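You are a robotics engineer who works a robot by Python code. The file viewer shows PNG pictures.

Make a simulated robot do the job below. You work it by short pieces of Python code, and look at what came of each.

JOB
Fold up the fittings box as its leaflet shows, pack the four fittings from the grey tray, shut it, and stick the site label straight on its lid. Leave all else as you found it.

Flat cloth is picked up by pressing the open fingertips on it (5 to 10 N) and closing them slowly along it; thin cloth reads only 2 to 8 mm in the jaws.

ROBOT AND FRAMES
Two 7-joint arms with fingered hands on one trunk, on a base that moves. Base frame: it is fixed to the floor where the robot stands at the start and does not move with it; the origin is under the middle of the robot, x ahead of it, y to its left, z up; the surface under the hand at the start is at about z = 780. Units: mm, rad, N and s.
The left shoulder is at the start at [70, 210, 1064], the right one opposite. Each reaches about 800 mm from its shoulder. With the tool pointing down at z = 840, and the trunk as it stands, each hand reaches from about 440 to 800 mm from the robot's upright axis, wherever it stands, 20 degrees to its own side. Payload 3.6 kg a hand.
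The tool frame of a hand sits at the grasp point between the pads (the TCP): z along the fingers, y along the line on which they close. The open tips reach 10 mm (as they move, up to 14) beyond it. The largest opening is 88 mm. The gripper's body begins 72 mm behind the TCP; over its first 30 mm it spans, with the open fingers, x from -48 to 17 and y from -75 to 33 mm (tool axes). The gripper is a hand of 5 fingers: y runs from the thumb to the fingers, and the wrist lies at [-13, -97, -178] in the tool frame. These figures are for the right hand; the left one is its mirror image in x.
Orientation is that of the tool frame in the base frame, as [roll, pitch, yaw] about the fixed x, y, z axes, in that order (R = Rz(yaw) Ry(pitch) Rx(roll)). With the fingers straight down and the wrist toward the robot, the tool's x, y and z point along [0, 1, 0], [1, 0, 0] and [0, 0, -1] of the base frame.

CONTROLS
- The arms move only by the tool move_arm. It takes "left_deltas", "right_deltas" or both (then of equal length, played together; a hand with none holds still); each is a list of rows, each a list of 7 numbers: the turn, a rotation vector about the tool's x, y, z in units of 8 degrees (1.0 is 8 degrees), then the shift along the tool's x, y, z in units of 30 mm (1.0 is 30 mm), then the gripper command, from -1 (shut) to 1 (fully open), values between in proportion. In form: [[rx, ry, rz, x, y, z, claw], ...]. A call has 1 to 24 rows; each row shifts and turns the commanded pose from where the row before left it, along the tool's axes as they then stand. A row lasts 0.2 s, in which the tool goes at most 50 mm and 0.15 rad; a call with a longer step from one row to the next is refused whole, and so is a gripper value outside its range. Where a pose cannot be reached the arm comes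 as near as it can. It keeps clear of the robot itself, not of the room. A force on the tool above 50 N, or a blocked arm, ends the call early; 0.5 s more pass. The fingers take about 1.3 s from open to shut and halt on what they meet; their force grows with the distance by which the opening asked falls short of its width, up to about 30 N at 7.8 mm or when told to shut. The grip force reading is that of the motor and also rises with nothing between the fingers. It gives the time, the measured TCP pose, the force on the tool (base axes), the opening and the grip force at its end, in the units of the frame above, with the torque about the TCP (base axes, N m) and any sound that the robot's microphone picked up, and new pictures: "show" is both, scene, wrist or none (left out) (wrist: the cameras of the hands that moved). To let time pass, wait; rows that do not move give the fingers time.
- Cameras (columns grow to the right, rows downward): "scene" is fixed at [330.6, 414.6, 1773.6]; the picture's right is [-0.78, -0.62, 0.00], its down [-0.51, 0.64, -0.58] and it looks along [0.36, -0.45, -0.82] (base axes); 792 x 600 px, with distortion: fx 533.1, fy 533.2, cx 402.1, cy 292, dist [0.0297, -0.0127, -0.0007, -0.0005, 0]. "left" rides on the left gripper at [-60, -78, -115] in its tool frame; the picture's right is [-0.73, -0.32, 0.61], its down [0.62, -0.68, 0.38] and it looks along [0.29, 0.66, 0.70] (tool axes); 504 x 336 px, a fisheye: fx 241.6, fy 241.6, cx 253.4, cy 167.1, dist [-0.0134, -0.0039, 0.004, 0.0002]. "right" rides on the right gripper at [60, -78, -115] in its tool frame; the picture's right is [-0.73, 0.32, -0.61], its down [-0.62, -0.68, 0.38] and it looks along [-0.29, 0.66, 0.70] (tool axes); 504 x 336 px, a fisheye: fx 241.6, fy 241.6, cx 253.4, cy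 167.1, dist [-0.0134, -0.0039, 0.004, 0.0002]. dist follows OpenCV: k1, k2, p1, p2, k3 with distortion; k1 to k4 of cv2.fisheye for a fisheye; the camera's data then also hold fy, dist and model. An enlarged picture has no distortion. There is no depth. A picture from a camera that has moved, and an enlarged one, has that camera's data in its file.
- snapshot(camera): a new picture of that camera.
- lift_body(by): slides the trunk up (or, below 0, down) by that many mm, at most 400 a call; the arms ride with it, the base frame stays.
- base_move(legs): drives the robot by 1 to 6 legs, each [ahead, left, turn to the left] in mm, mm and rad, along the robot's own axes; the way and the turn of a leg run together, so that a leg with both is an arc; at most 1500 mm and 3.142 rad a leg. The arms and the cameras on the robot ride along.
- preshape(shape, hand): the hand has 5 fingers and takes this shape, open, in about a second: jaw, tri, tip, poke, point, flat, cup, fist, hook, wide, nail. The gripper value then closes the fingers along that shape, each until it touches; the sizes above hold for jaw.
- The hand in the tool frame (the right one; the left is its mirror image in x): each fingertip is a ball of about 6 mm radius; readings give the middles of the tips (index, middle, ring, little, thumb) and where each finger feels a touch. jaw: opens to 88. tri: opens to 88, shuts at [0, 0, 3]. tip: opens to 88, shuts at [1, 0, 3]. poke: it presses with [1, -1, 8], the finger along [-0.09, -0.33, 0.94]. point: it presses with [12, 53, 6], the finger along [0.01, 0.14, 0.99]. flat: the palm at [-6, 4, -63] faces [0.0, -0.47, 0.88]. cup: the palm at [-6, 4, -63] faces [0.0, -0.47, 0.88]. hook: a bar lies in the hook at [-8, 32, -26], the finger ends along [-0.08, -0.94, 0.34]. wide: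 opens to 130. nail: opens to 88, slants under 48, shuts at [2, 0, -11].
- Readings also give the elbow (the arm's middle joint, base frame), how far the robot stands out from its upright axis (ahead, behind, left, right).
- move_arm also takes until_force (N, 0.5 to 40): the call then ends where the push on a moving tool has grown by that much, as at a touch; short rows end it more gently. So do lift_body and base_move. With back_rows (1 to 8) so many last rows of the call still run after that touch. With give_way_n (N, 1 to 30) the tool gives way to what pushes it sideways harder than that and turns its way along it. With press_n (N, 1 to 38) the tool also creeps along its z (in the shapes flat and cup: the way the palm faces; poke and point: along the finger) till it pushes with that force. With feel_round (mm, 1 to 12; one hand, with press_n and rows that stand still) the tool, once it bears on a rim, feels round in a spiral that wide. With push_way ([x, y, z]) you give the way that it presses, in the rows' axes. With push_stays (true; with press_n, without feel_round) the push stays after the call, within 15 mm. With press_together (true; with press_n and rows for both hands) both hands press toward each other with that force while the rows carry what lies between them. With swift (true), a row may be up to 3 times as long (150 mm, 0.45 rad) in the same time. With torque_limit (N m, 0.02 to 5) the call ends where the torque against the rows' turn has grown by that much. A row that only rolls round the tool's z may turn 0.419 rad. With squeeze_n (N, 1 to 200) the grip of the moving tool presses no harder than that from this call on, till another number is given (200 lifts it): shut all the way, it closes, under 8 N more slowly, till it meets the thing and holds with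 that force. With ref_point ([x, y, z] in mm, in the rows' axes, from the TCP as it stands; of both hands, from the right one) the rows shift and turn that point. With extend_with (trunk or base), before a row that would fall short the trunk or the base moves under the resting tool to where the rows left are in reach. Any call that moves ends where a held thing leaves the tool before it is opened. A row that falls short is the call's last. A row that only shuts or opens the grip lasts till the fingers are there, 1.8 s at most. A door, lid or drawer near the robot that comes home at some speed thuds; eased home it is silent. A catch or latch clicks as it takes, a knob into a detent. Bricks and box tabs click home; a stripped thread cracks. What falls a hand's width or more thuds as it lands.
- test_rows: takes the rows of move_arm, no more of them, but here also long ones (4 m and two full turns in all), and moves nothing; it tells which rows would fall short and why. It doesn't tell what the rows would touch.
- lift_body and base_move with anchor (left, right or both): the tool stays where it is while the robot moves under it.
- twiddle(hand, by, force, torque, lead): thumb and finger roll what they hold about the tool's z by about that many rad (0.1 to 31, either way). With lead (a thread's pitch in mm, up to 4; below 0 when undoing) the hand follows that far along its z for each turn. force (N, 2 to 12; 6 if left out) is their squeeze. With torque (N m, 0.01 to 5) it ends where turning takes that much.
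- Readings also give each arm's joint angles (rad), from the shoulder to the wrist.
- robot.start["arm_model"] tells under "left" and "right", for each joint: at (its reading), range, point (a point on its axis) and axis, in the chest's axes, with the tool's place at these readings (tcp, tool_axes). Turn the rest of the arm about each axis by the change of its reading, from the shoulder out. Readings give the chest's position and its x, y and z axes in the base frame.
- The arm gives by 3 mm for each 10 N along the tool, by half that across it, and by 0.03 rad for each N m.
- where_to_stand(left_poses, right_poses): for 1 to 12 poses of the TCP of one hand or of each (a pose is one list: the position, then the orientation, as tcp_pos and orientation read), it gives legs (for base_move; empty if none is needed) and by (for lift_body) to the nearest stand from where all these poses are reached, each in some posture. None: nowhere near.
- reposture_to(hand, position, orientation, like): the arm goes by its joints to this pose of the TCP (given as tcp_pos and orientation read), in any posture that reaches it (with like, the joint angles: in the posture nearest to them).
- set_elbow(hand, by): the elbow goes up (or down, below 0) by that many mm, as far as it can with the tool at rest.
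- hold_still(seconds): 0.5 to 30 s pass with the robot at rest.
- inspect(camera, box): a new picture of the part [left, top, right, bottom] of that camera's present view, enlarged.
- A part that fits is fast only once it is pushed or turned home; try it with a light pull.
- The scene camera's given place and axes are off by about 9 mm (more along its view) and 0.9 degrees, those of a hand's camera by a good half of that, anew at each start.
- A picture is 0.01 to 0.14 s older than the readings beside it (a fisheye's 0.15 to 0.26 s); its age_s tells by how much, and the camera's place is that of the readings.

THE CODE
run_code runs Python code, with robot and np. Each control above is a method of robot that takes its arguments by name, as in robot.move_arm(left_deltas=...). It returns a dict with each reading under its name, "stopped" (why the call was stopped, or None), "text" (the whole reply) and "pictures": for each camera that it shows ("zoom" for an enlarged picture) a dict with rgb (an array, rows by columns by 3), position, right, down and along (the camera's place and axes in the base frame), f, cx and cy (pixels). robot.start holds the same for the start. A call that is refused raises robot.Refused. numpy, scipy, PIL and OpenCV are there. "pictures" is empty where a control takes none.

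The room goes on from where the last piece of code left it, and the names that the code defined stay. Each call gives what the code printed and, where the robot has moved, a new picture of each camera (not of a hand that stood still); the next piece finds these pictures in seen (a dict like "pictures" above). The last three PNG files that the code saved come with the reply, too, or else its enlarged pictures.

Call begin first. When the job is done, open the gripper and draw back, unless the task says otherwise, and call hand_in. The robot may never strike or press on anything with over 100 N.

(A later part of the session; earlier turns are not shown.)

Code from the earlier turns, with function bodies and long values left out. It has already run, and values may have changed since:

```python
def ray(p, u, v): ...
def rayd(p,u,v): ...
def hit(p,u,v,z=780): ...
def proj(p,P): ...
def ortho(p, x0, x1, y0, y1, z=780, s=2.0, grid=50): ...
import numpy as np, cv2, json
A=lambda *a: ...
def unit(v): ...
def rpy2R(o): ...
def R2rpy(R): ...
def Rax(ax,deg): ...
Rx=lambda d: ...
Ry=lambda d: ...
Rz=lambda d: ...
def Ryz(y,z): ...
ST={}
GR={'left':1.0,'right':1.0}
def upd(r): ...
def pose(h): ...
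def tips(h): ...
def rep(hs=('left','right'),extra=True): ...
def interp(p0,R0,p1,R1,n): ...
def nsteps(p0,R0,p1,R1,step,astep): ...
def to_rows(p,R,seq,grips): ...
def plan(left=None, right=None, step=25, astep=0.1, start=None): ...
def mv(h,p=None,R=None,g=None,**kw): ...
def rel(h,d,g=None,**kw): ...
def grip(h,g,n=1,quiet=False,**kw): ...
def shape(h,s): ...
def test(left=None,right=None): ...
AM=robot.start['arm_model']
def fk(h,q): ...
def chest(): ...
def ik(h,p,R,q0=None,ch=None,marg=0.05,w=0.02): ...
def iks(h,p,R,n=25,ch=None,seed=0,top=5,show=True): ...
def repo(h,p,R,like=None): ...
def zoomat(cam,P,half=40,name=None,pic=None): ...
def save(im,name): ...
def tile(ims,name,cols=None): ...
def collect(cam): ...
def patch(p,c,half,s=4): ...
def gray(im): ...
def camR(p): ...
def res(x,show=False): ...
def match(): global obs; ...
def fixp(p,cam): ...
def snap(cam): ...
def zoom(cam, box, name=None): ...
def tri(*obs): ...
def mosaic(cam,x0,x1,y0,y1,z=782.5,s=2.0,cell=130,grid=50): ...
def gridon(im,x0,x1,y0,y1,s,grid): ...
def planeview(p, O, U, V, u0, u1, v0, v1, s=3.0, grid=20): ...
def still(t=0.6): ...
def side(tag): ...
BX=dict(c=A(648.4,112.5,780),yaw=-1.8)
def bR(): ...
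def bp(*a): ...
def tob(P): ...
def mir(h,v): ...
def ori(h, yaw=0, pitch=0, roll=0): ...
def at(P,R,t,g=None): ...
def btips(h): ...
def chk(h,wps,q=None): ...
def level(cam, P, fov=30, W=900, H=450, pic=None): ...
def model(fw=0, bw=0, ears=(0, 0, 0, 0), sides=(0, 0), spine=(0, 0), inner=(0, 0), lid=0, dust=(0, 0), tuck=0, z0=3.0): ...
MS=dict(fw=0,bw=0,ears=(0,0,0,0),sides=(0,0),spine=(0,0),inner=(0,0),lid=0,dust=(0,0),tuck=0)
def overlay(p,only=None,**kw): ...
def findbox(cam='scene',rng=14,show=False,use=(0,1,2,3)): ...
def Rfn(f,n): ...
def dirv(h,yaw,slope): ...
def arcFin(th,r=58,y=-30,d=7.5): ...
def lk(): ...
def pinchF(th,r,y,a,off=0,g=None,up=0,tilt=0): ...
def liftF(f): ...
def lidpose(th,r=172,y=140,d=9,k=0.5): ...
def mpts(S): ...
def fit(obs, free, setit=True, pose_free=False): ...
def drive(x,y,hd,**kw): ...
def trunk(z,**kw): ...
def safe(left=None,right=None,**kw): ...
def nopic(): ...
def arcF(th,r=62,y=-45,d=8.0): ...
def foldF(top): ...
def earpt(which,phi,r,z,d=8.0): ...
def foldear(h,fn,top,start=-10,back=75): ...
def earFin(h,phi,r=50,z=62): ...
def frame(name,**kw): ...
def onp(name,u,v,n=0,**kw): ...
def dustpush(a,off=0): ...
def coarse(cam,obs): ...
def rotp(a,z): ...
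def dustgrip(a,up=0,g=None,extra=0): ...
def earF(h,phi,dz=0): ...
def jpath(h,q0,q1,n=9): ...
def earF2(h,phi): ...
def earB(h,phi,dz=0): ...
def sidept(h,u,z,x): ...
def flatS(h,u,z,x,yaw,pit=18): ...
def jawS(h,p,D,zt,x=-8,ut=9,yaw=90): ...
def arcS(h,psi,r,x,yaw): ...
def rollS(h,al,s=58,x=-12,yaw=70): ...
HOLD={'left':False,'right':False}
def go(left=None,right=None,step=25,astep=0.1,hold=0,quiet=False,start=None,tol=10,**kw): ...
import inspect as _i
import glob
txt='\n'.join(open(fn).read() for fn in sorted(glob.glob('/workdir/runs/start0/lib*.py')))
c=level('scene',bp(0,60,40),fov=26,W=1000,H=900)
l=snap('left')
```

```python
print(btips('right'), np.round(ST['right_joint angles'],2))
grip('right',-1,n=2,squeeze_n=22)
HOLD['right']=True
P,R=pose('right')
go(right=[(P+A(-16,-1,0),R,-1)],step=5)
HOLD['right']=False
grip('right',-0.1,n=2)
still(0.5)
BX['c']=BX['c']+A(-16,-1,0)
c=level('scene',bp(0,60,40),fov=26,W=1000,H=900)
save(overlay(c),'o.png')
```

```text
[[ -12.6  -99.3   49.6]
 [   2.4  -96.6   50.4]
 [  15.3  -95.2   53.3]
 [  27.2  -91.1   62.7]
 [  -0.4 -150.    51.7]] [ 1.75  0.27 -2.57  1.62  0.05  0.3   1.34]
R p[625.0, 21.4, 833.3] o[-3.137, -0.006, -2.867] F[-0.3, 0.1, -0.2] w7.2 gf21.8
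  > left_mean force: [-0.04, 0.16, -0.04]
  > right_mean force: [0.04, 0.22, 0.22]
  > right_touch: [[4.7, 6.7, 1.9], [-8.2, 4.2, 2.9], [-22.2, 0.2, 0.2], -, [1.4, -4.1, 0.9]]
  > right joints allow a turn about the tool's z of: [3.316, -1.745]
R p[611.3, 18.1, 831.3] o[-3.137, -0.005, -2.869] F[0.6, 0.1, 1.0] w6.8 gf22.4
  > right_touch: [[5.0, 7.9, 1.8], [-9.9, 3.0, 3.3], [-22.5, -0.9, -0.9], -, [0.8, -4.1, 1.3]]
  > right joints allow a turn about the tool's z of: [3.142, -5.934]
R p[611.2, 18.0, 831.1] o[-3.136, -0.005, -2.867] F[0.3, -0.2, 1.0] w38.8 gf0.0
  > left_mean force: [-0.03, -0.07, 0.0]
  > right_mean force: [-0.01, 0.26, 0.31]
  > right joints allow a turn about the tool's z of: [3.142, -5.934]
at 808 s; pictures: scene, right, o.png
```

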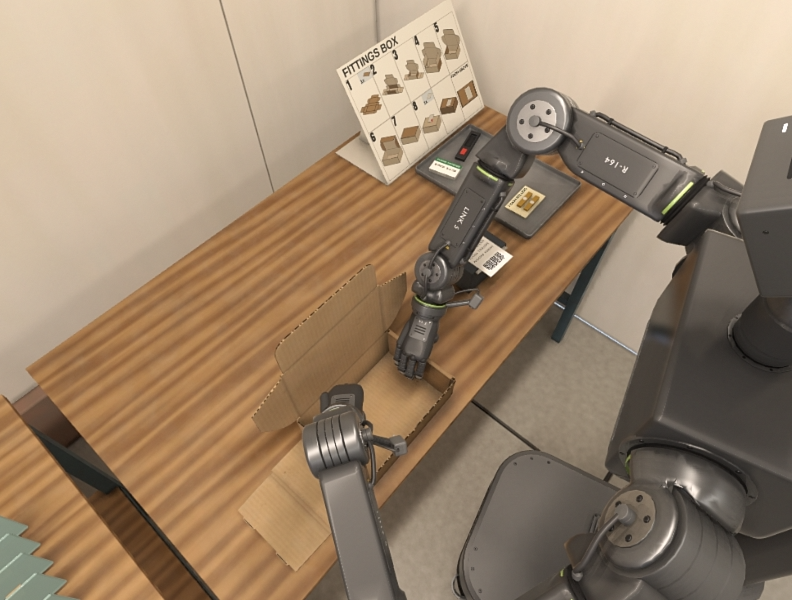

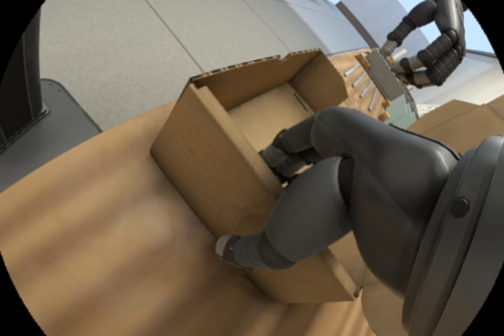

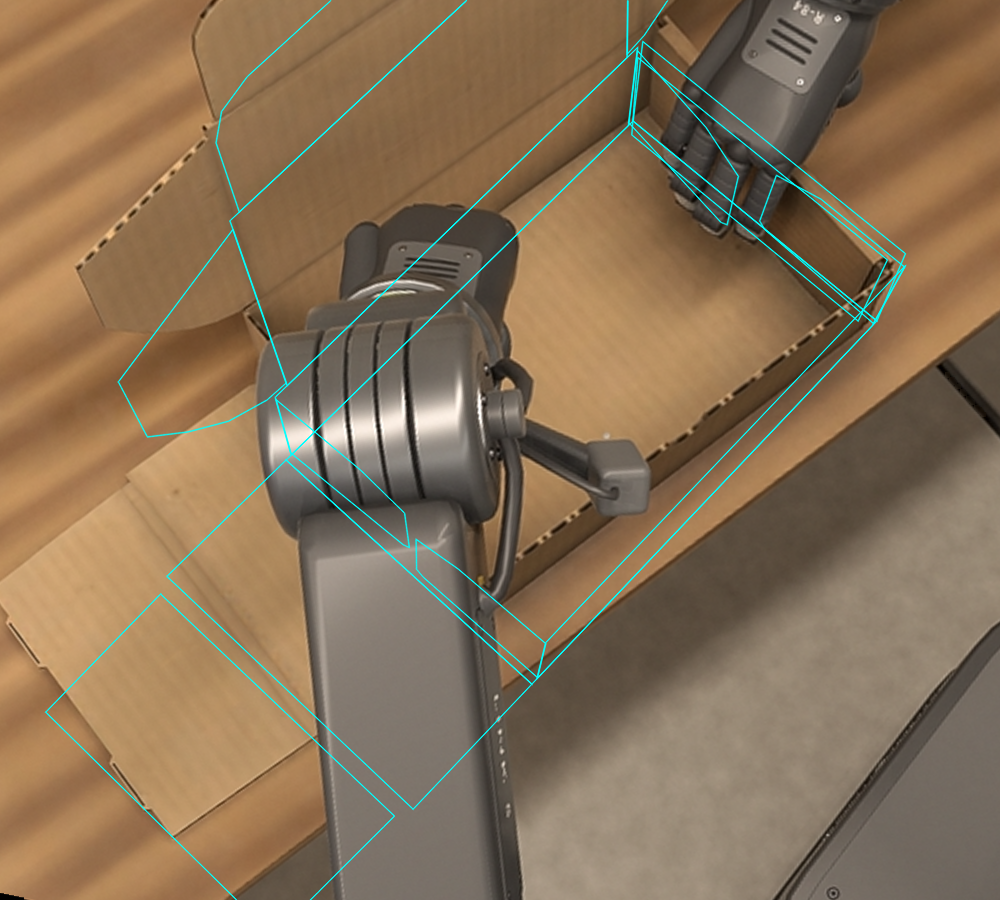

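```python
fit([(c,174,836,'iL',2),(c,128,474,'sL',1),(c,897,267,'front',2),(c,211,128,'lid',2),(c,78,267,'dL',5),(c,244,311,'back',2)],['fw','lid'],pose_free=True)
print(BX)
print(btips('right'))
P,R=pose('right')
go(right=[(P+A(0,0,70),R,-0.1)])
# left hand to above the left panel
wl=[(bp(-10,124+60,150),ori('left',30),-0.85),(bp(0,124+110,40),ori('left',10),-0.85),(bp(0,124+110,14),ori('left',10),-0.85)]
chk('left',wl)
```

```text
{'fw': 83.8, 'lid': -2.4, 'dx': 24.0, 'dy': -5.8, 'dyaw': -8.0} res [0.8 0.9 1.3 1.3 1.4 1.6]
{'c': array([620.75, 138.13, 780.  ]), 'yaw': np.float64(-0.4684924013127416)}
[[ -20.3  -96.9   48.5]
 [  -6.7  -92.8   48. ]
 [   7.   -89.    50.9]
 [  19.   -84.7   61. ]
 [  -0.8 -145.1   48.4]]
R p[607.7, 19.5, 902.4] o[-3.136, -0.001, -2.862] F[0.2, 0.2, -0.1] w38.8 gf0.0
  > right joints allow a turn about the tool's z of: [0.175, -5.76]
[0.45, 0.99, -0.46, 1.88, -1.92, 1.15, 2.92] err 0.0 0.0 marg 0.08 elb [ 254.  450. 1061.] wr [ 535.  382. 1108.]
[0.19, 0.69, -0.2, 1.67, -2.31, 1.07, 2.95] err 0.0 0.0 marg 0.05 elb [238. 387. 981.] wr [530. 402. 998.]
[0.18, 0.66, -0.21, 1.6, -2.32, 1.01, 2.91] err 0.0 0.0 marg 0.09 elb [238. 380. 974.] wr [530. 402. 972.]
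at 809 s; pictures: scene, right
```

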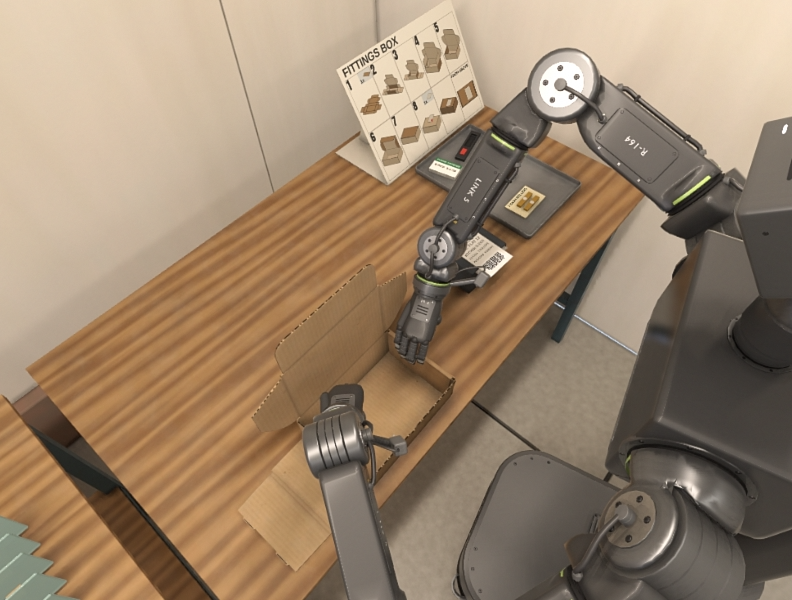

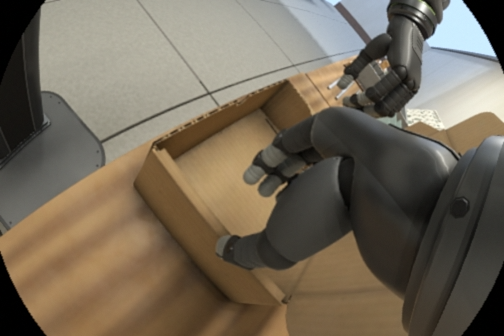

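```python
print(np.round(ST['left_joint angles'],2), np.round(ST['right_joint angles'],2))
print(np.round(AM['left']['range'],2).tolist())
P0=bp(-10,124+100,170); R0=ori('left',20)
o=iks('left',P0,R0,n=30)
o2=iks('left',bp(0,124+110,14),ori('left',20),n=30)
```

```text
[ 0.54  0.84 -0.6   2.03 -1.96  1.25  2.91] [ 1.97  0.3  -2.57  1.82  0.01  0.3   1.47]
[[-1.15, 2.97], [-0.4, 2.57], [-2.57, 2.57], [0.03, 2.51], [-2.86, 2.86], [-1.41, 1.41], [-3.0, 3.0]]
left 0.64 [1.44, 1.3, -1.68, 1.88, 1.43, -0.71, 0.05] elb [ 253.  489. 1193.] wr [ 526.  408. 1128.]
left 0.53 [0.87, 1.26, -1.0, 1.88, 1.34, -0.88, 0.01] elb [ 244.  484. 1148.] wr [ 526.  408. 1128.]
left 0.53 [0.85, 1.26, -0.98, 1.88, 1.34, -0.89, 0.0] elb [ 244.  484. 1146.] wr [ 526.  408. 1128.]
left 0.49 [0.76, 1.24, -0.87, 1.88, 1.32, -0.92, -0.01] elb [ 243.  482. 1137.] wr [ 526.  408. 1128.]
left 0.39 [0.57, 1.16, -0.61, 1.88, 1.27, -1.03, -0.04] elb [ 242.  473. 1108.] wr [ 526.  408. 1128.]
left 0.94 [0.88, 1.09, -1.4, 1.54, 1.34, -0.47, -0.13] elb [ 282.  465. 1108.] wr [536. 418. 972.]
left 0.85 [0.69, 1.07, -1.13, 1.54, 1.29, -0.57, -0.18] elb [ 270.  459. 1086.] wr [536. 418. 972.]
left 0.78 [0.58, 1.03, -0.97, 1.54, 1.25, -0.63, -0.21] elb [ 263.  453. 1071.] wr [536. 418. 972.]
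left 0.69 [0.44, 0.97, -0.75, 1.54, 1.19, -0.72, -0.27] elb [ 255.  442. 1048.] wr [536. 418. 972.]
left 0.67 [0.42, 0.95, -0.7, 1.54, 1.18, -0.75, -0.28] elb [ 253.  439. 1043.] wr [536. 418. 972.]
at 809 s; pictures: none, as the robot has not moved
```

```python
P0=bp(-70,300,230); R0=ori('left',30)
wl=[(bp(-20,90,190),pose('left')[1]),(P0,R0)]
chk('left',wl)
print(test(left=wl))
import inspect; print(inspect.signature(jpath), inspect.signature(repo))
i=txt.find('def jpath'); print(txt[i:i+700]); i=txt.find('def repo'); print(txt[i:i+500])
```

```text
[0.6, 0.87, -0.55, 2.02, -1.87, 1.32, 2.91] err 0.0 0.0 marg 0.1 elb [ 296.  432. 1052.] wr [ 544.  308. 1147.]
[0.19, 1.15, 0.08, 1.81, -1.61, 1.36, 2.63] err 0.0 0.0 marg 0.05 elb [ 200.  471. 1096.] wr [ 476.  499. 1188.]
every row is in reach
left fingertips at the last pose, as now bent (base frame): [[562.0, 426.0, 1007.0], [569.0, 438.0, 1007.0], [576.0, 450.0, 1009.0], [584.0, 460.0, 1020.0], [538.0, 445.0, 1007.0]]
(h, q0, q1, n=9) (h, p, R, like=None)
at 809 s; pictures: scene
```

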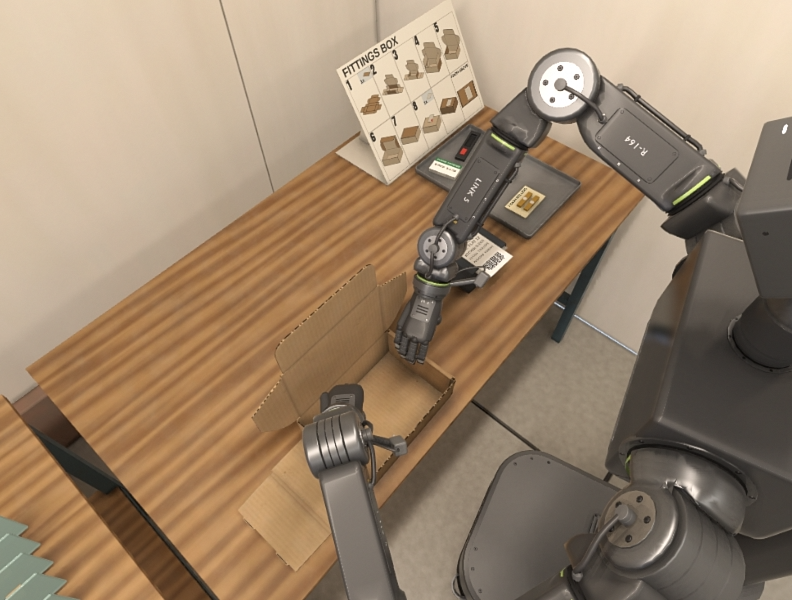

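```python
P0=bp(-70,300,250); wl[1]=(P0,R0)
go(left=wl)
q0=A(ST['left_joint angles']); print(np.round(q0,2))
q1,e,ea,_=ik('left',P0,R0,A(1.2,1.35,-1.3,1.85,1.4,-0.9,0)); print(np.round(q1,2),e,ea)
jpath('left',q0,q1)
```

```text
L p[550.8, 440.9, 1029.3] o[3.141, -0.003, 1.035] F[0.0, 0.3, -0.1] w17.4 gf0.1
  > left joints allow a turn about the tool's z of: [0.524, -0.175]
[ 0.42  1.51 -0.38  1.82 -1.31  1.05  2.6 ]
[ 1.24  1.53 -1.24  1.81  1.87 -1.   -0.54] 0.014058630775831792 0.009064309869665756
at 813 s; pictures: scene, left
```

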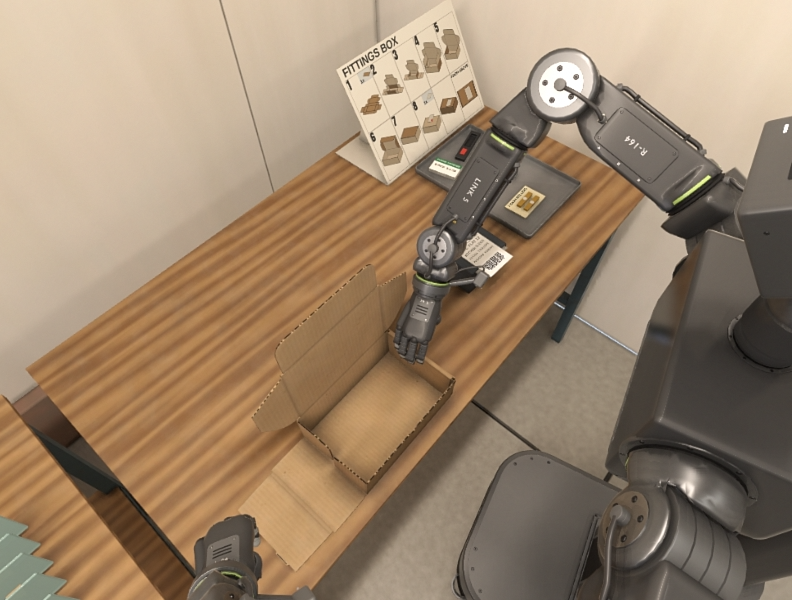

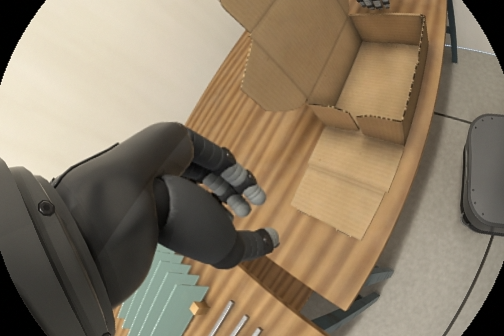

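```python
print(np.round(jpath('left',q0,q1)))
```

```text
[[-74. 302. 251.]
 [-31. 259. 300.]
 [  8. 253. 358.]
 [ 38. 284. 399.]
 [ 52. 333. 404.]
 [ 47. 372. 371.]
 [ 22. 381. 318.]
 [-20. 353. 271.]
 [-70. 300. 250.]]
at 813 s; pictures: none, as the robot has not moved
```

```python
repo('left',P0,R0,like=[float(v) for v in q1])
print(np.round(ST['left_joint angles'],2))
Rl=ori('left',20)
go(left=[(bp(-5,124+112,60),Rl,-0.85),(bp(-5,124+112,16),Rl,-0.85)])
still(0.5)
c=level('scene',bp(0,60,40),fov=28,W=1000,H=900)
save(overlay(c),'o.png'); print(btips('left'))
```

```text
ik [1.24, 1.53, -1.24, 1.81, 1.87, -1.0, -0.54] 0.0 0.0
L p[552.7, 438.2, 1029.3] o[3.139, -0.002, 1.037] F[0.1, -0.1, -0.1] w17.4 gf0.1
[0.651, 1.522, -0.66, 1.822, 1.847, -0.997, -0.545]
[ 0.65  1.52 -0.66  1.82  1.85 -1.   -0.55]
L p[616.1, 375.3, 797.0] o[-3.14, 0.003, 1.214] F[0.4, -0.3, -0.1] w4.9 gf0.1
  > left joints allow a turn about the tool's z of: [1.222, -1.222]
[[  0.4 229.4  14. ]
 [  5.3 242.3  14.5]
 [ 10.7 255.9  16.3]
 [ 17.1 266.9  27. ]
 [-15.7 241.3  14.3]]
at 821 s; pictures: scene, left, o.png
```

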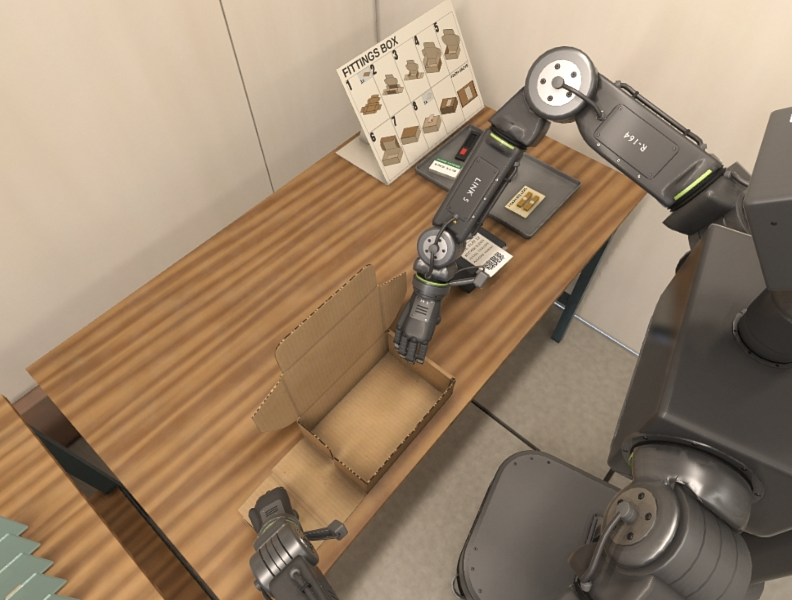

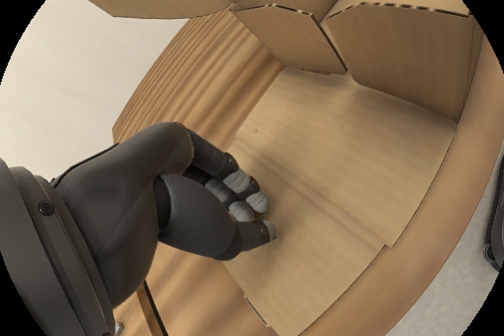

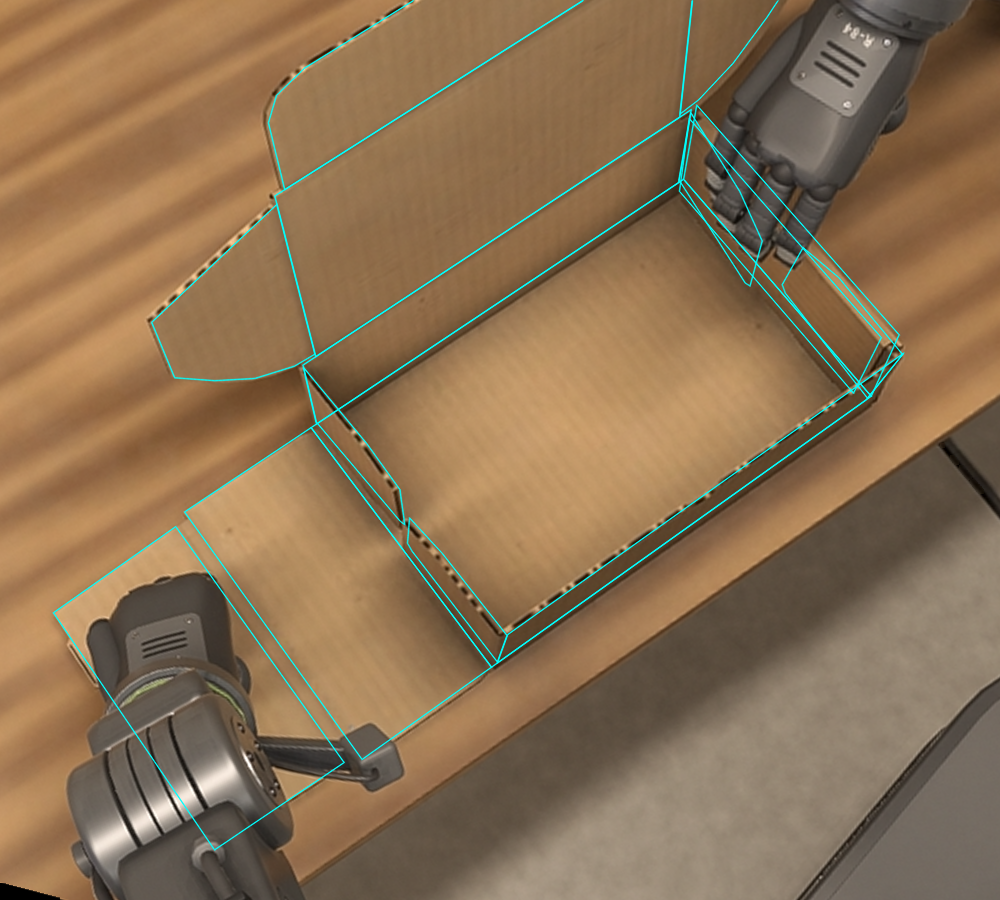

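```python
P,R=pose('left')
go(left=[(P+A(0,0,-3),R,-0.85)],step=3)
grip('left',-0.85,n=5,press_n=3)
P,R=pose('left')
go(left=[(P+A(-52,-4,0),Rz(9.5)@R,-0.85)],step=4,press_n=3)
P,R=pose('left')
go(left=[(P+A(0,0,45),R,-0.85)])
still(0.5)
c=level('scene',bp(-20,60,40),fov=28,W=1000,H=900)
save(c['rgb'],'o.png')
```

```text
L p[616.6, 375.5, 793.0] o[-3.14, 0.003, 1.214] F[0.8, -0.2, -0.2] w4.9 gf0.1
  > left joints allow a turn about the tool's z of: [1.222, -1.222]
L p[617.2, 375.3, 793.1] o[-3.14, 0.003, 1.214] F[0.9, -0.4, 2.7] w9.1 gf0.1
  > left_mean force: [-0.18, 0.23, 2.11]
  > left_touch: [[-8.1, 9.1, 10.0], [5.9, 7.1, 10.5], -, -, -]
  > right_mean force: [-0.24, 0.01, 0.05]
  > left joints allow a turn about the tool's z of: [1.222, -1.222]
L p[565.7, 372.1, 792.3] o[-3.14, 0.001, 1.38] F[1.3, 0.3, 3.9] w7.7 gf0.1
  > left_touch: [-, -, -, -, [-3.6, -11.8, 9.9]]
  > left joints allow a turn about the tool's z of: [2.793, -1.047]
L p[563.7, 372.8, 836.8] o[-3.14, 0.001, 1.378] F[-1.2, 0.3, 1.1] w8.3 gf0.0
  > left joints allow a turn about the tool's z of: [2.967, -1.047]
at 828 s; pictures: scene, left, o.png
```

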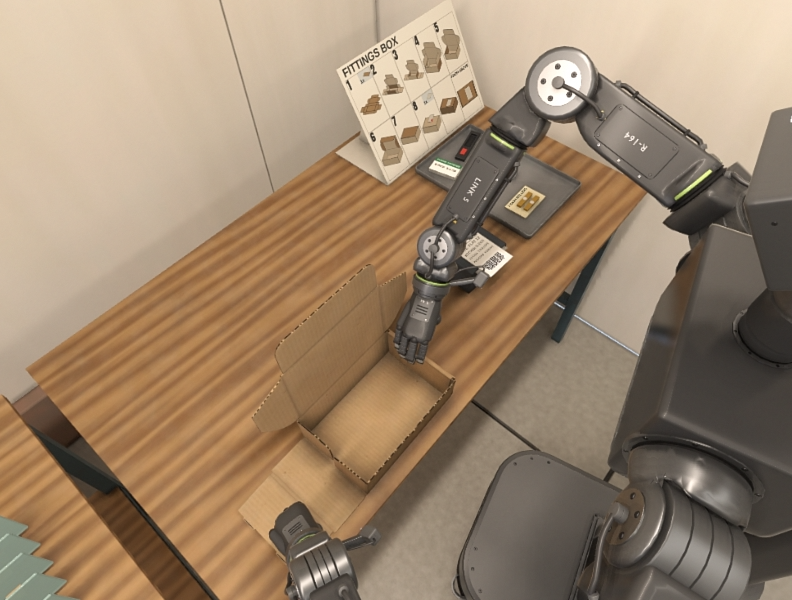

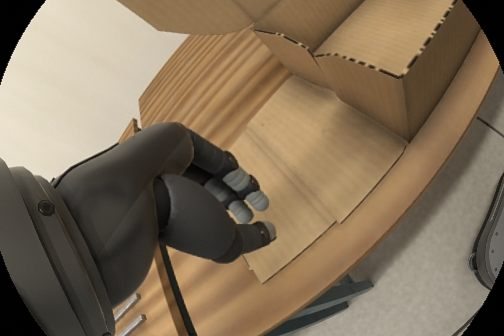

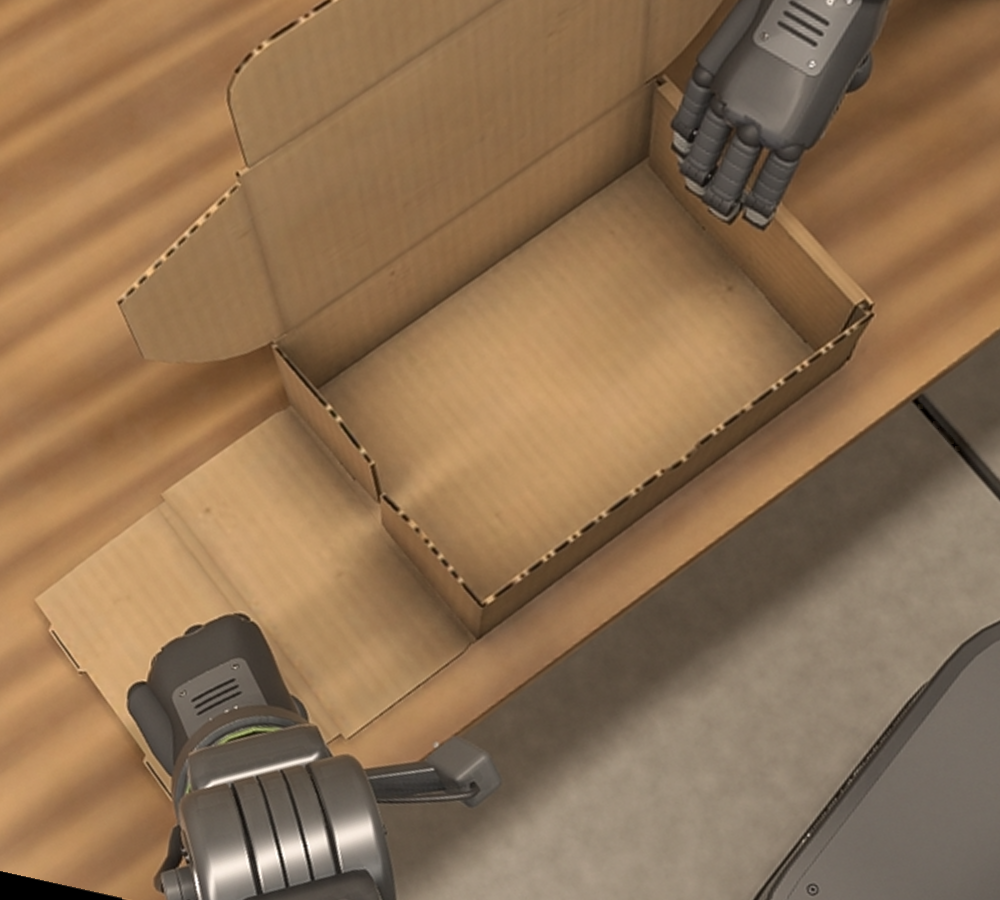

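```python
Rl=ori('left',0)
go(left=[(bp(104,124+125,50),Rl,-0.85),(bp(104,124+125,14),Rl,-0.85)])
grip('left',-0.85,n=5,press_n=1.5)
print(btips('left'))
P,R=pose('left'); th=btips('left')[4]
d=th[0]-(75+5)+53
print(d)
go(left=[(P+A(-d,0,0),R,-0.85)],step=4,press_n=1.5)
print(btips('left'))
P,R=pose('left')
go(left=[(P+A(4,0,10),R,-0.85),(P+A(4,20,80),R,-0.85)])
still(0.5)
c=level('scene',bp(-20,60,40),fov=28,W=1000,H=900)
save(c['rgb'],'o.png')
```

```text
L p[726.8, 384.4, 793.1] o[-3.137, 0.002, 1.565] F[0.4, 0.3, 0.0] w8.2 gf0.0
  > left joints allow a turn about the tool's z of: [0.698, -1.222]
L p[727.0, 382.6, 791.7] o[-3.139, 0.002, 1.565] F[0.4, 0.3, 0.5] w8.2 gf0.0
  > left_mean force: [0.11, 0.19, -0.23]
  > right_mean force: [0.03, 0.0, 0.0]
  > left joints allow a turn about the tool's z of: [0.698, -1.222]
[[113.2 240.5   8.7]
 [113.4 254.2   9. ]
 [113.8 268.9  10.8]
 [116.1 281.4  21.5]
 [ 94.8 245.7   9.9]]
67.8
L p[659.7, 384.7, 788.9] o[-3.139, 0.002, 1.565] F[0.7, 0.0, 0.8] w8.0 gf0.1
  > left_touch: [-, -, -, -, [-2.0, -13.2, 9.1]]
  > left joints allow a turn about the tool's z of: [1.396, -1.047]
[[ 45.8 242.1   5.9]
 [ 46.1 255.8   6.2]
 [ 46.5 270.4   8. ]
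 [ 48.8 282.9  18.7]
 [ 27.5 247.3   7.1]]
L p[663.5, 404.3, 868.9] o[-3.139, 0.002, 1.565] F[0.1, 0.3, 0.4] w6.0 gf0.0
  > left joints allow a turn about the tool's z of: [1.222, -0.873]
at 837 s; pictures: scene, left, o.png
```

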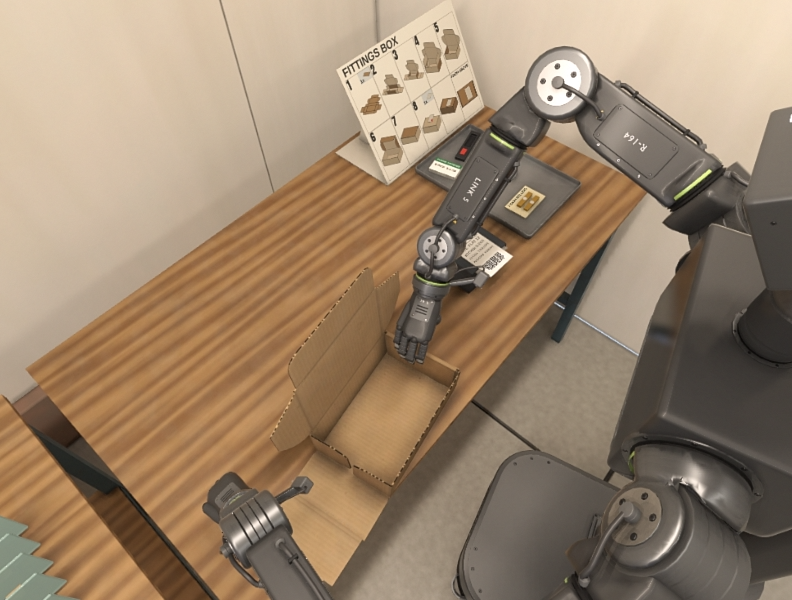

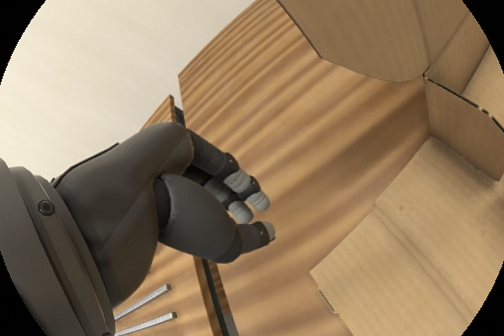

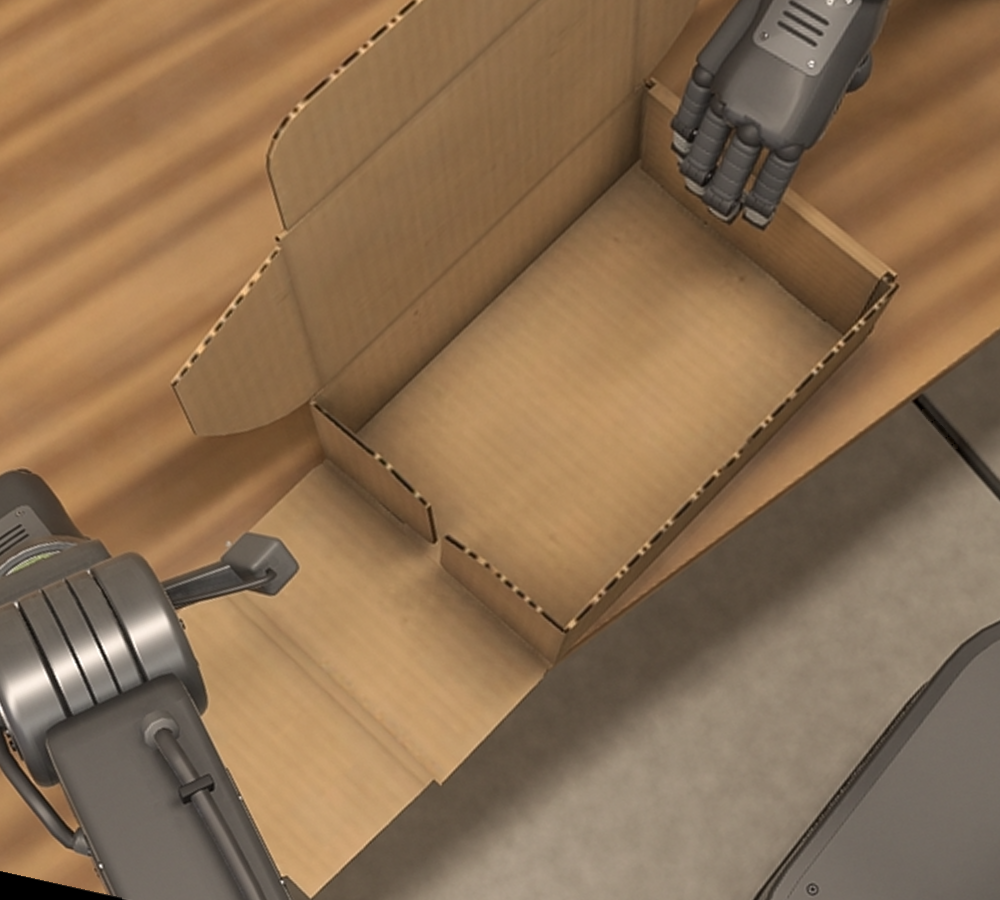

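```python
BX['yaw']=9; BX['c']=A(605,138,780.)
fit([(c,441,785,'sL',2),(c,567,630,'front',1),(c,897,285,'front',2),(c,281,238,'lid',2),(c,173,385,'dL',5),(c,313,403,'back',2)],['fw','lid'],pose_free=True)
print(BX)
def edge(y): return 506+(y-112)*6/198
for u in (0,79,120,146,162):
    P=bp(-76,124+u,0); print(u,P, 'overhang',edge(P[1])-P[0])
print(bp(-470,-85,0))
b=level('left',bp(0,124,30),fov=70,W=900,H=600)
save(overlay(c),'o.png'); save(overlay(b),'b.png')
```

```text
{'fw': 86.5, 'lid': -3.4, 'dx': -3.3, 'dy': -6.4, 'dyaw': -0.9} res [0.6 0.4 0.2 0.9 0.8 0.7]
{'c': array([601.73, 131.6 , 780.  ]), 'yaw': np.float64(8.062440179933164)}
0 [509.09 243.71 780.  ] overhang 0.8993516281596499
79 [498.01 321.93 780.  ] overhang 14.349552603248128
120 [492.26 362.53 780.  ] overhang 21.33003665361059
146 [488.62 388.27 780.  ] overhang 25.75668507579161
162 [486.37 404.11 780.  ] overhang 28.48077641251831
[148.3  -18.48 780.  ]
at 837 s; pictures: o.png, b.png
```

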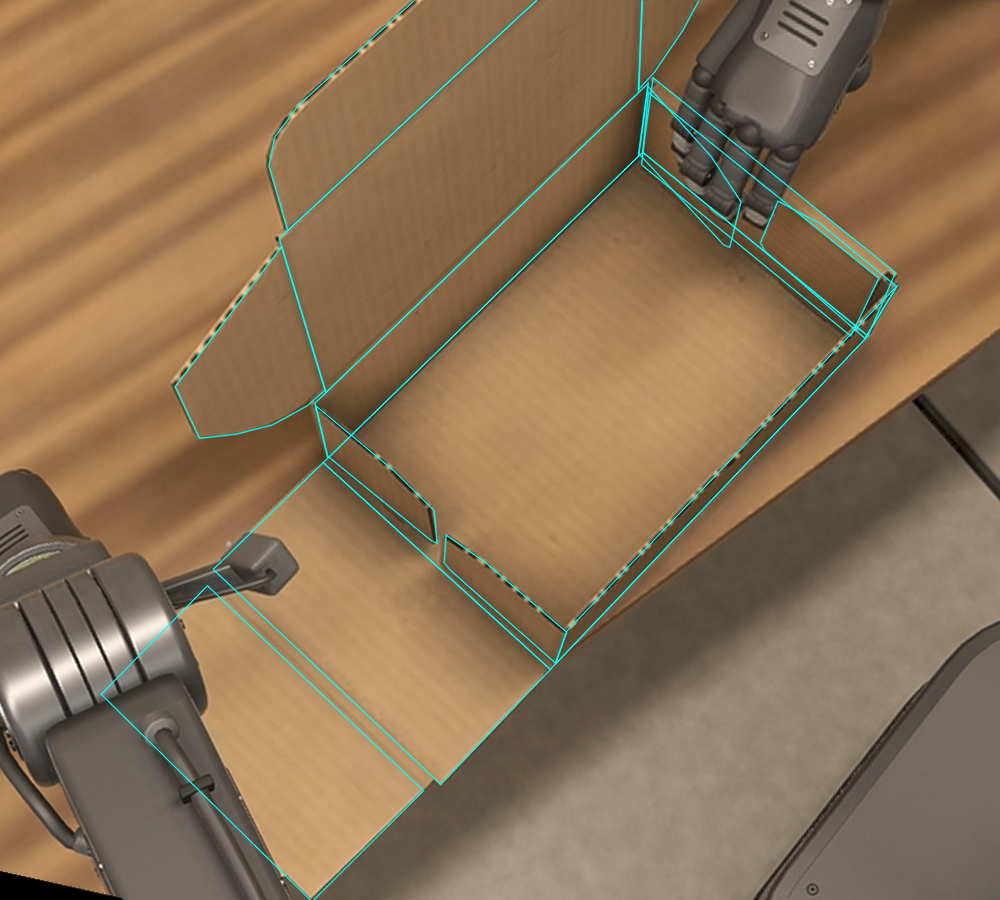

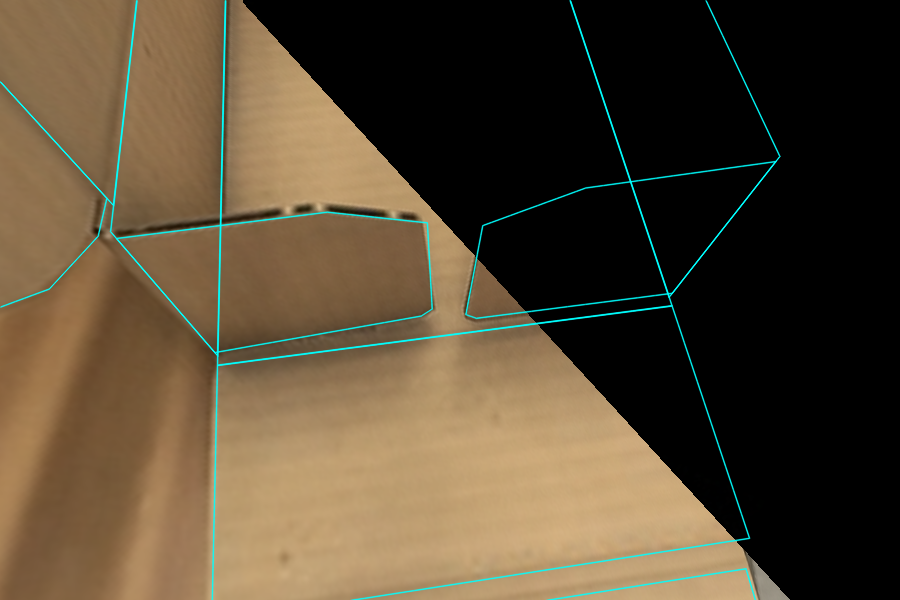

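```python
P,R=pose('right')
go(right=[(P+A(0,0,30),R,-0.85)],left=[(bp(-60,124+150,110),ori('left',30),-0.85)])
drive(148,-18,8.06)
trunk(1215)
print(np.round(ST['left_joint angles'],2), np.round(ST['right_joint angles'],2))
Rr=ori('right',58)
wr=[(bp(-5,-50,130),Rr,-0.85),(bp(-5,-50,14),Rr,-0.85)]
chk('right',wr)
h='left'
w1=[flatS(h,140,70,-70,35),flatS(h,146,30,-105,35),flatS(h,146,-14,-105,35),flatS(h,146,-14,-64,35)]
w2=[flatS(h,144,10,-63,35),flatS(h,136,22,-55,38),arcS(h,22,130,-48,42),arcS(h,36,130,-40,48),arcS(h,50,130,-33,54),arcS(h,65,130,-27,60),arcS(h,78,130,-22,64)]
w3=[rollS(h,5,52,-18,66),rollS(h,25,55,-14,68),rollS(h,45),rollS(h,60),rollS(h,75),rollS(h,92)]
chk('left',w1+w2+w3)
```

```text
L p[504.8, 393.7, 889.4] o[3.141, -0.001, 1.187] F[-0.1, -0.1, -0.1] w6.0 gf0.1
R p[607.0, 20.2, 930.7] o[-3.136, -0.001, -2.862] F[-0.9, -0.4, 0.8] w8.8 gf0.1
  > left joints allow a turn about the tool's z of: [0.0, 0.0]
  > right joints allow a turn about the tool's z of: [0.175, -3.665]
base [147.3, -13.8, 0.144] None
chest [149.8, -13.6, 1216.5] None
[ 0.16  1.58 -0.7   2.02  1.43 -0.44 -0.15] [ 2.01  0.31 -2.57  1.84 -0.03  0.32  1.53]
[1.97, 0.14, -2.52, 1.85, 0.45, -0.22, 1.69] err 0.0 0.0 marg 0.05 elb [ 538. -194. 1314.] wr [ 576.  -12. 1088.]
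[1.59, 0.15, -2.47, 1.61, 0.26, -0.28, 1.65] err 0.0 0.0 marg 0.1 elb [ 554. -195. 1200.] wr [576. -12. 972.]
[-0.13, 1.61, -0.96, 1.85, 0.93, 0.44, 0.14] err 0.0 0.0 marg 0.67 elb [ 157.  511. 1203.] wr [295. 489. 946.]
[-0.19, 1.53, -1.01, 1.75, 0.93, 0.53, 0.06] err 0.0 0.0 marg 0.76 elb [ 150.  508. 1177.] wr [259. 490. 906.]
[-0.13, 1.38, -1.05, 1.59, 0.79, 0.53, 0.14] err 0.0 0.0 marg 0.88 elb [ 146.  498. 1132.] wr [259. 490. 862.]
[0.02, 1.33, -1.09, 1.53, 0.64, 0.46, 0.32] err 0.0 0.0 marg 0.95 elb [ 159.  496. 1119.] wr [300. 496. 862.]
[0.01, 1.41, -1.07, 1.62, 0.7, 0.44, 0.28] err 0.0 0.0 marg 0.89 elb [ 157.  502. 1141.] wr [301. 494. 886.]
[0.08, 1.42, -1.1, 1.63, 0.56, 0.43, 0.42] err 0.0 0.0 marg 0.88 elb [ 161.  504. 1146.] wr [316. 498. 898.]
[0.16, 1.48, -1.12, 1.71, 0.38, 0.4, 0.59] err 0.0 0.0 marg 0.81 elb [ 163.  508. 1164.] wr [334. 497. 927.]
[0.27, 1.51, -1.13, 1.73, 0.06, 0.44, 0.89] err 0.0 0.0 marg 0.78 elb [ 166.  509. 1175.] wr [358. 501. 955.]
[0.37, 1.5, -1.13, 1.75, -0.22, 0.49, 1.15] err 0.0 0.0 marg 0.76 elb [ 170.  510. 1176.] wr [385. 498. 978.]
[0.48, 1.47, -1.14, 1.77, -0.46, 0.56, 1.36] err 0.0 0.0 marg 0.74 elb [ 179.  509. 1170.] wr [413. 486. 996.]
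[0.55, 1.42, -1.15, 1.79, -0.61, 0.59, 1.5] err 0.0 0.0 marg 0.72 elb [ 190.  508. 1161.] wr [ 435.  468. 1005.]
[0.62, 1.38, -1.17, 1.83, -0.73, 0.58, 1.62] err 0.0 0.0 marg 0.68 elb [ 200.  506. 1154.] wr [ 449.  445. 1013.]
[0.68, 1.34, -1.2, 1.85, -0.86, 0.6, 1.76] err 0.0 0.0 marg 0.67 elb [ 212.  504. 1148.] wr [ 464.  428. 1020.]
[0.8, 1.29, -1.26, 1.89, -1.16, 0.65, 2.06] err 0.0 0.0 marg 0.62 elb [ 229.  501. 1145.] wr [ 482.  402. 1038.]
[0.85, 1.26, -1.3, 1.92, -1.35, 0.69, 2.26] err 0.0 0.0 marg 0.59 elb [ 240.  499. 1143.] wr [ 489.  381. 1045.]
[0.89, 1.22, -1.32, 1.94, -1.51, 0.75, 2.43] err 0.0 0.0 marg 0.57 elb [ 252.  495. 1138.] wr [ 496.  361. 1048.]
[0.93, 1.17, -1.35, 1.94, -1.64, 0.83, 2.56] err 0.0 0.0 marg 0.44 elb [ 266.  490. 1133.] wr [ 504.  343. 1048.]
at 841 s; pictures: scene, right, left
```

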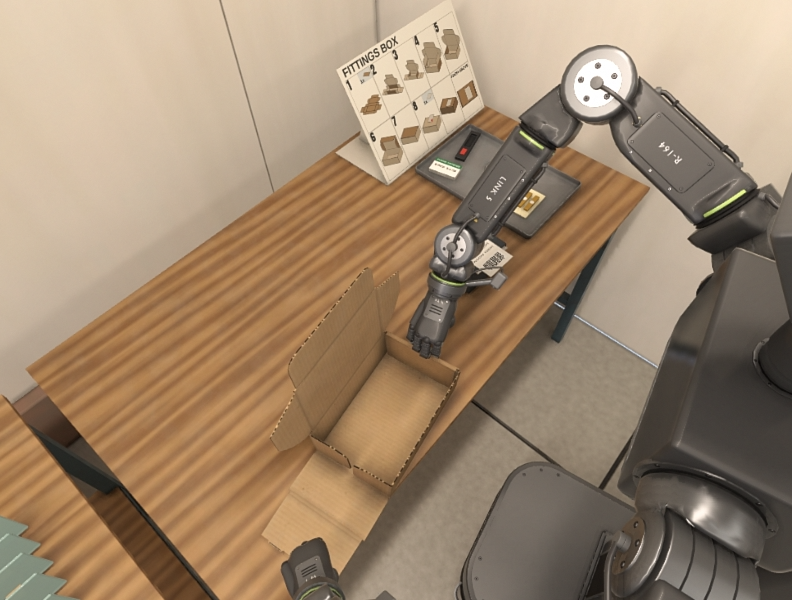

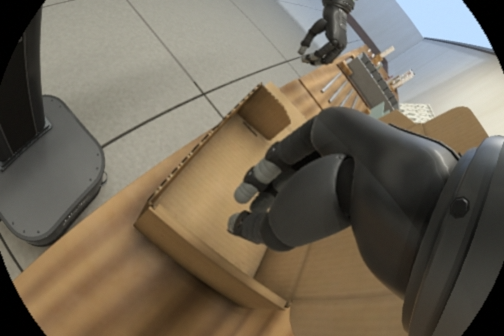

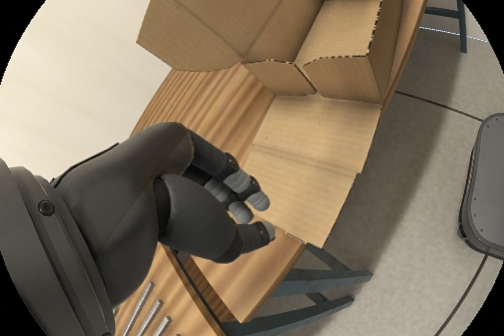

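```python
safe(right=wr[:1])
go(right=[(bp(-5,-50,18),Rr,-0.85)],until_force=5)
go(right=[(bp(-5,-50,14),Rr,-0.85)],until_force=5,step=2)
grip('right',-0.85,n=7,press_n=18,push_stays=True)
print(btips('right'))
safe(left=[(bp(-190,124+190,110),ori('left',35,18),-0.85)])
shape('left','flat')
safe(left=w1[:2])
still(0.5)
print(btips('left'))
c=level('scene',bp(-20,60,40),fov=30,W=1000,H=900)
save(overlay(c),'o.png')
```

```text
R p[604.3, 81.6, 908.6] o[-3.137, -0.001, 2.721] F[0.5, -0.6, 0.7] w5.1 gf0.1
  > right joints allow a turn about the tool's z of: [2.443, -1.92]
R p[601.8, 81.9, 800.0] o[3.14, 0.004, 2.723] F[0.7, -0.9, -0.2] w5.1 gf0.1
  > right joints allow a turn about the tool's z of: [2.443, -1.92]
R p[605.3, 82.7, 793.9] o[3.138, -0.005, 2.725] F[-0.2, 0.7, -0.8] w5.1 gf0.0
  > right joints allow a turn about the tool's z of: [2.443, -0.349]
R p[605.3, 82.3, 793.7] o[3.136, -0.005, 2.725] F[-0.7, -1.0, 16.1] w6.6 gf0.0
  > left_mean force: [-0.09, -0.01, 0.26]
  > right_mean force: [-0.49, -1.4, 16.45]
  > right_still pressing with: 18
  > right_touch: [[8.8, 9.6, 10.3], -, -, -, [3.8, -13.1, 9.8]]
  > right joints allow a turn about the tool's z of: [2.443, -1.745]
[[ -2.8 -39.3  11. ]
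 [  9.2 -47.2  10.8]
 [ 22.1 -53.6  13.2]
 [ 32.5 -58.6  24.1]
 [ -8.7 -57.3  11.6]]
L p[369.6, 415.6, 893.3] o[2.827, -0.002, 1.107] F[0.5, 0.1, -0.8] w6.0 gf0.0
  > right_still pressing with: 18
  > right_touch: [[4.9, 3.2, 4.4], [-6.4, 3.3, 6.2], -, -, -]
  > left joints allow a turn about the tool's z of: [2.269, -1.222]
NOT MOVED: left hand would fall short: row 1, 2 (row 1: joint 3, 5 at its end (1 is at the shoulder); short by 20.0 mm and 0.0 rad; another posture of the arm reaches the last pose; with extend_with the robot looks for a place from which the rows are in reach)
left fingertips at the last pose, as now bent (base frame): [[443.0, 374.0, 805.0], [459.0, 387.0, 803.0], [459.0, 407.0, 800.0], [449.0, 433.0, 805.0], [396.0, 366.0, 814.0]]
Traceback (most recent call last):
  File "code117", line 8, in <module>
    safe(left=w1[:2])
    ~~~~^^^^^^^^^^^^^
RuntimeError: reach
at 854 s; pictures: scene, right, left
```

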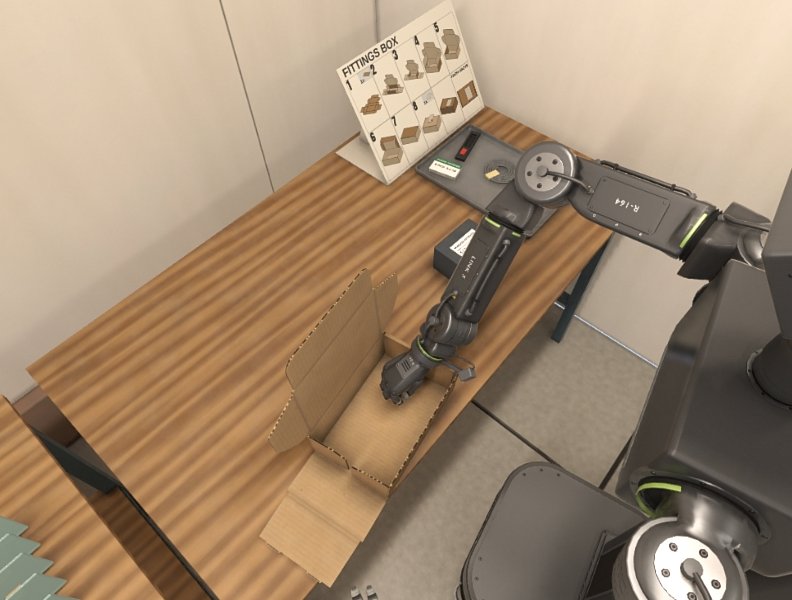

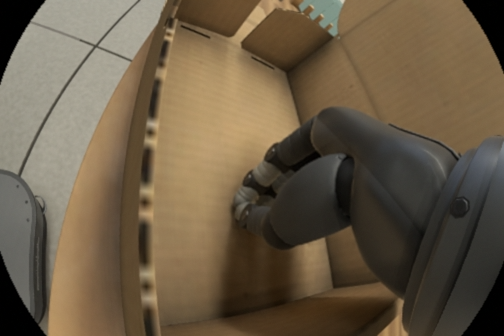

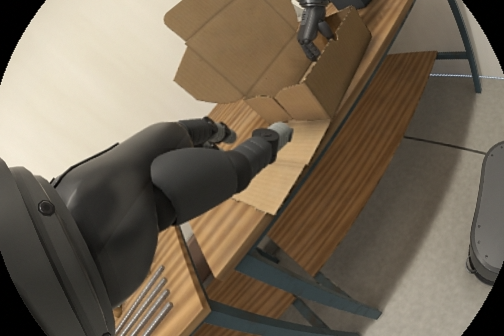

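```python
print(np.round(ST['left_joint angles'],2),GR, ST['chest position'], ST['left_elbow'] if 'left_elbow' in ST else [k for k in ST])
chk('left',w1)
c=level('scene',bp(-20,60,40),fov=30,W=1000,H=900)
save(overlay(c),'o.png'); print(btips('left'))
```

```text
[ 1.41  2.11 -2.11  2.14  2.65 -0.41 -1.7 ] {'left': 1.0, 'right': -0.85} [145.5, -14.5, 1198.6] [9.2, 457.9, 1208.9]
[1.71, 1.81, -2.52, 1.95, 2.81, -0.24, -1.85] err 12.0 3.6 marg 0.05 elb [  87.  495. 1167.] wr [301. 486. 967.]
[1.62, 1.82, -2.52, 1.94, 2.81, -0.23, -1.9] err 27.5 8.3 marg 0.05 elb [  82.  494. 1171.] wr [276. 485. 953.]
[1.53, 1.66, -2.52, 1.91, 2.81, -0.12, -1.82] err 42.8 15.4 marg 0.05 elb [ 127.  506. 1175.] wr [297. 476. 939.]
[-0.56, 1.14, -0.22, 1.59, 2.81, -0.39, -2.06] err 0.1 0.0 marg 0.05 elb [  96.  470. 1070.] wr [300. 496. 862.]
[[-139.8  265.5  154.6]
 [-121.5  276.2  151. ]
 [-120.2  296.9  149.5]
 [-126.   324.3  154.3]
 [-186.6  264.6  163. ]]
at 854 s; pictures: o.png
```

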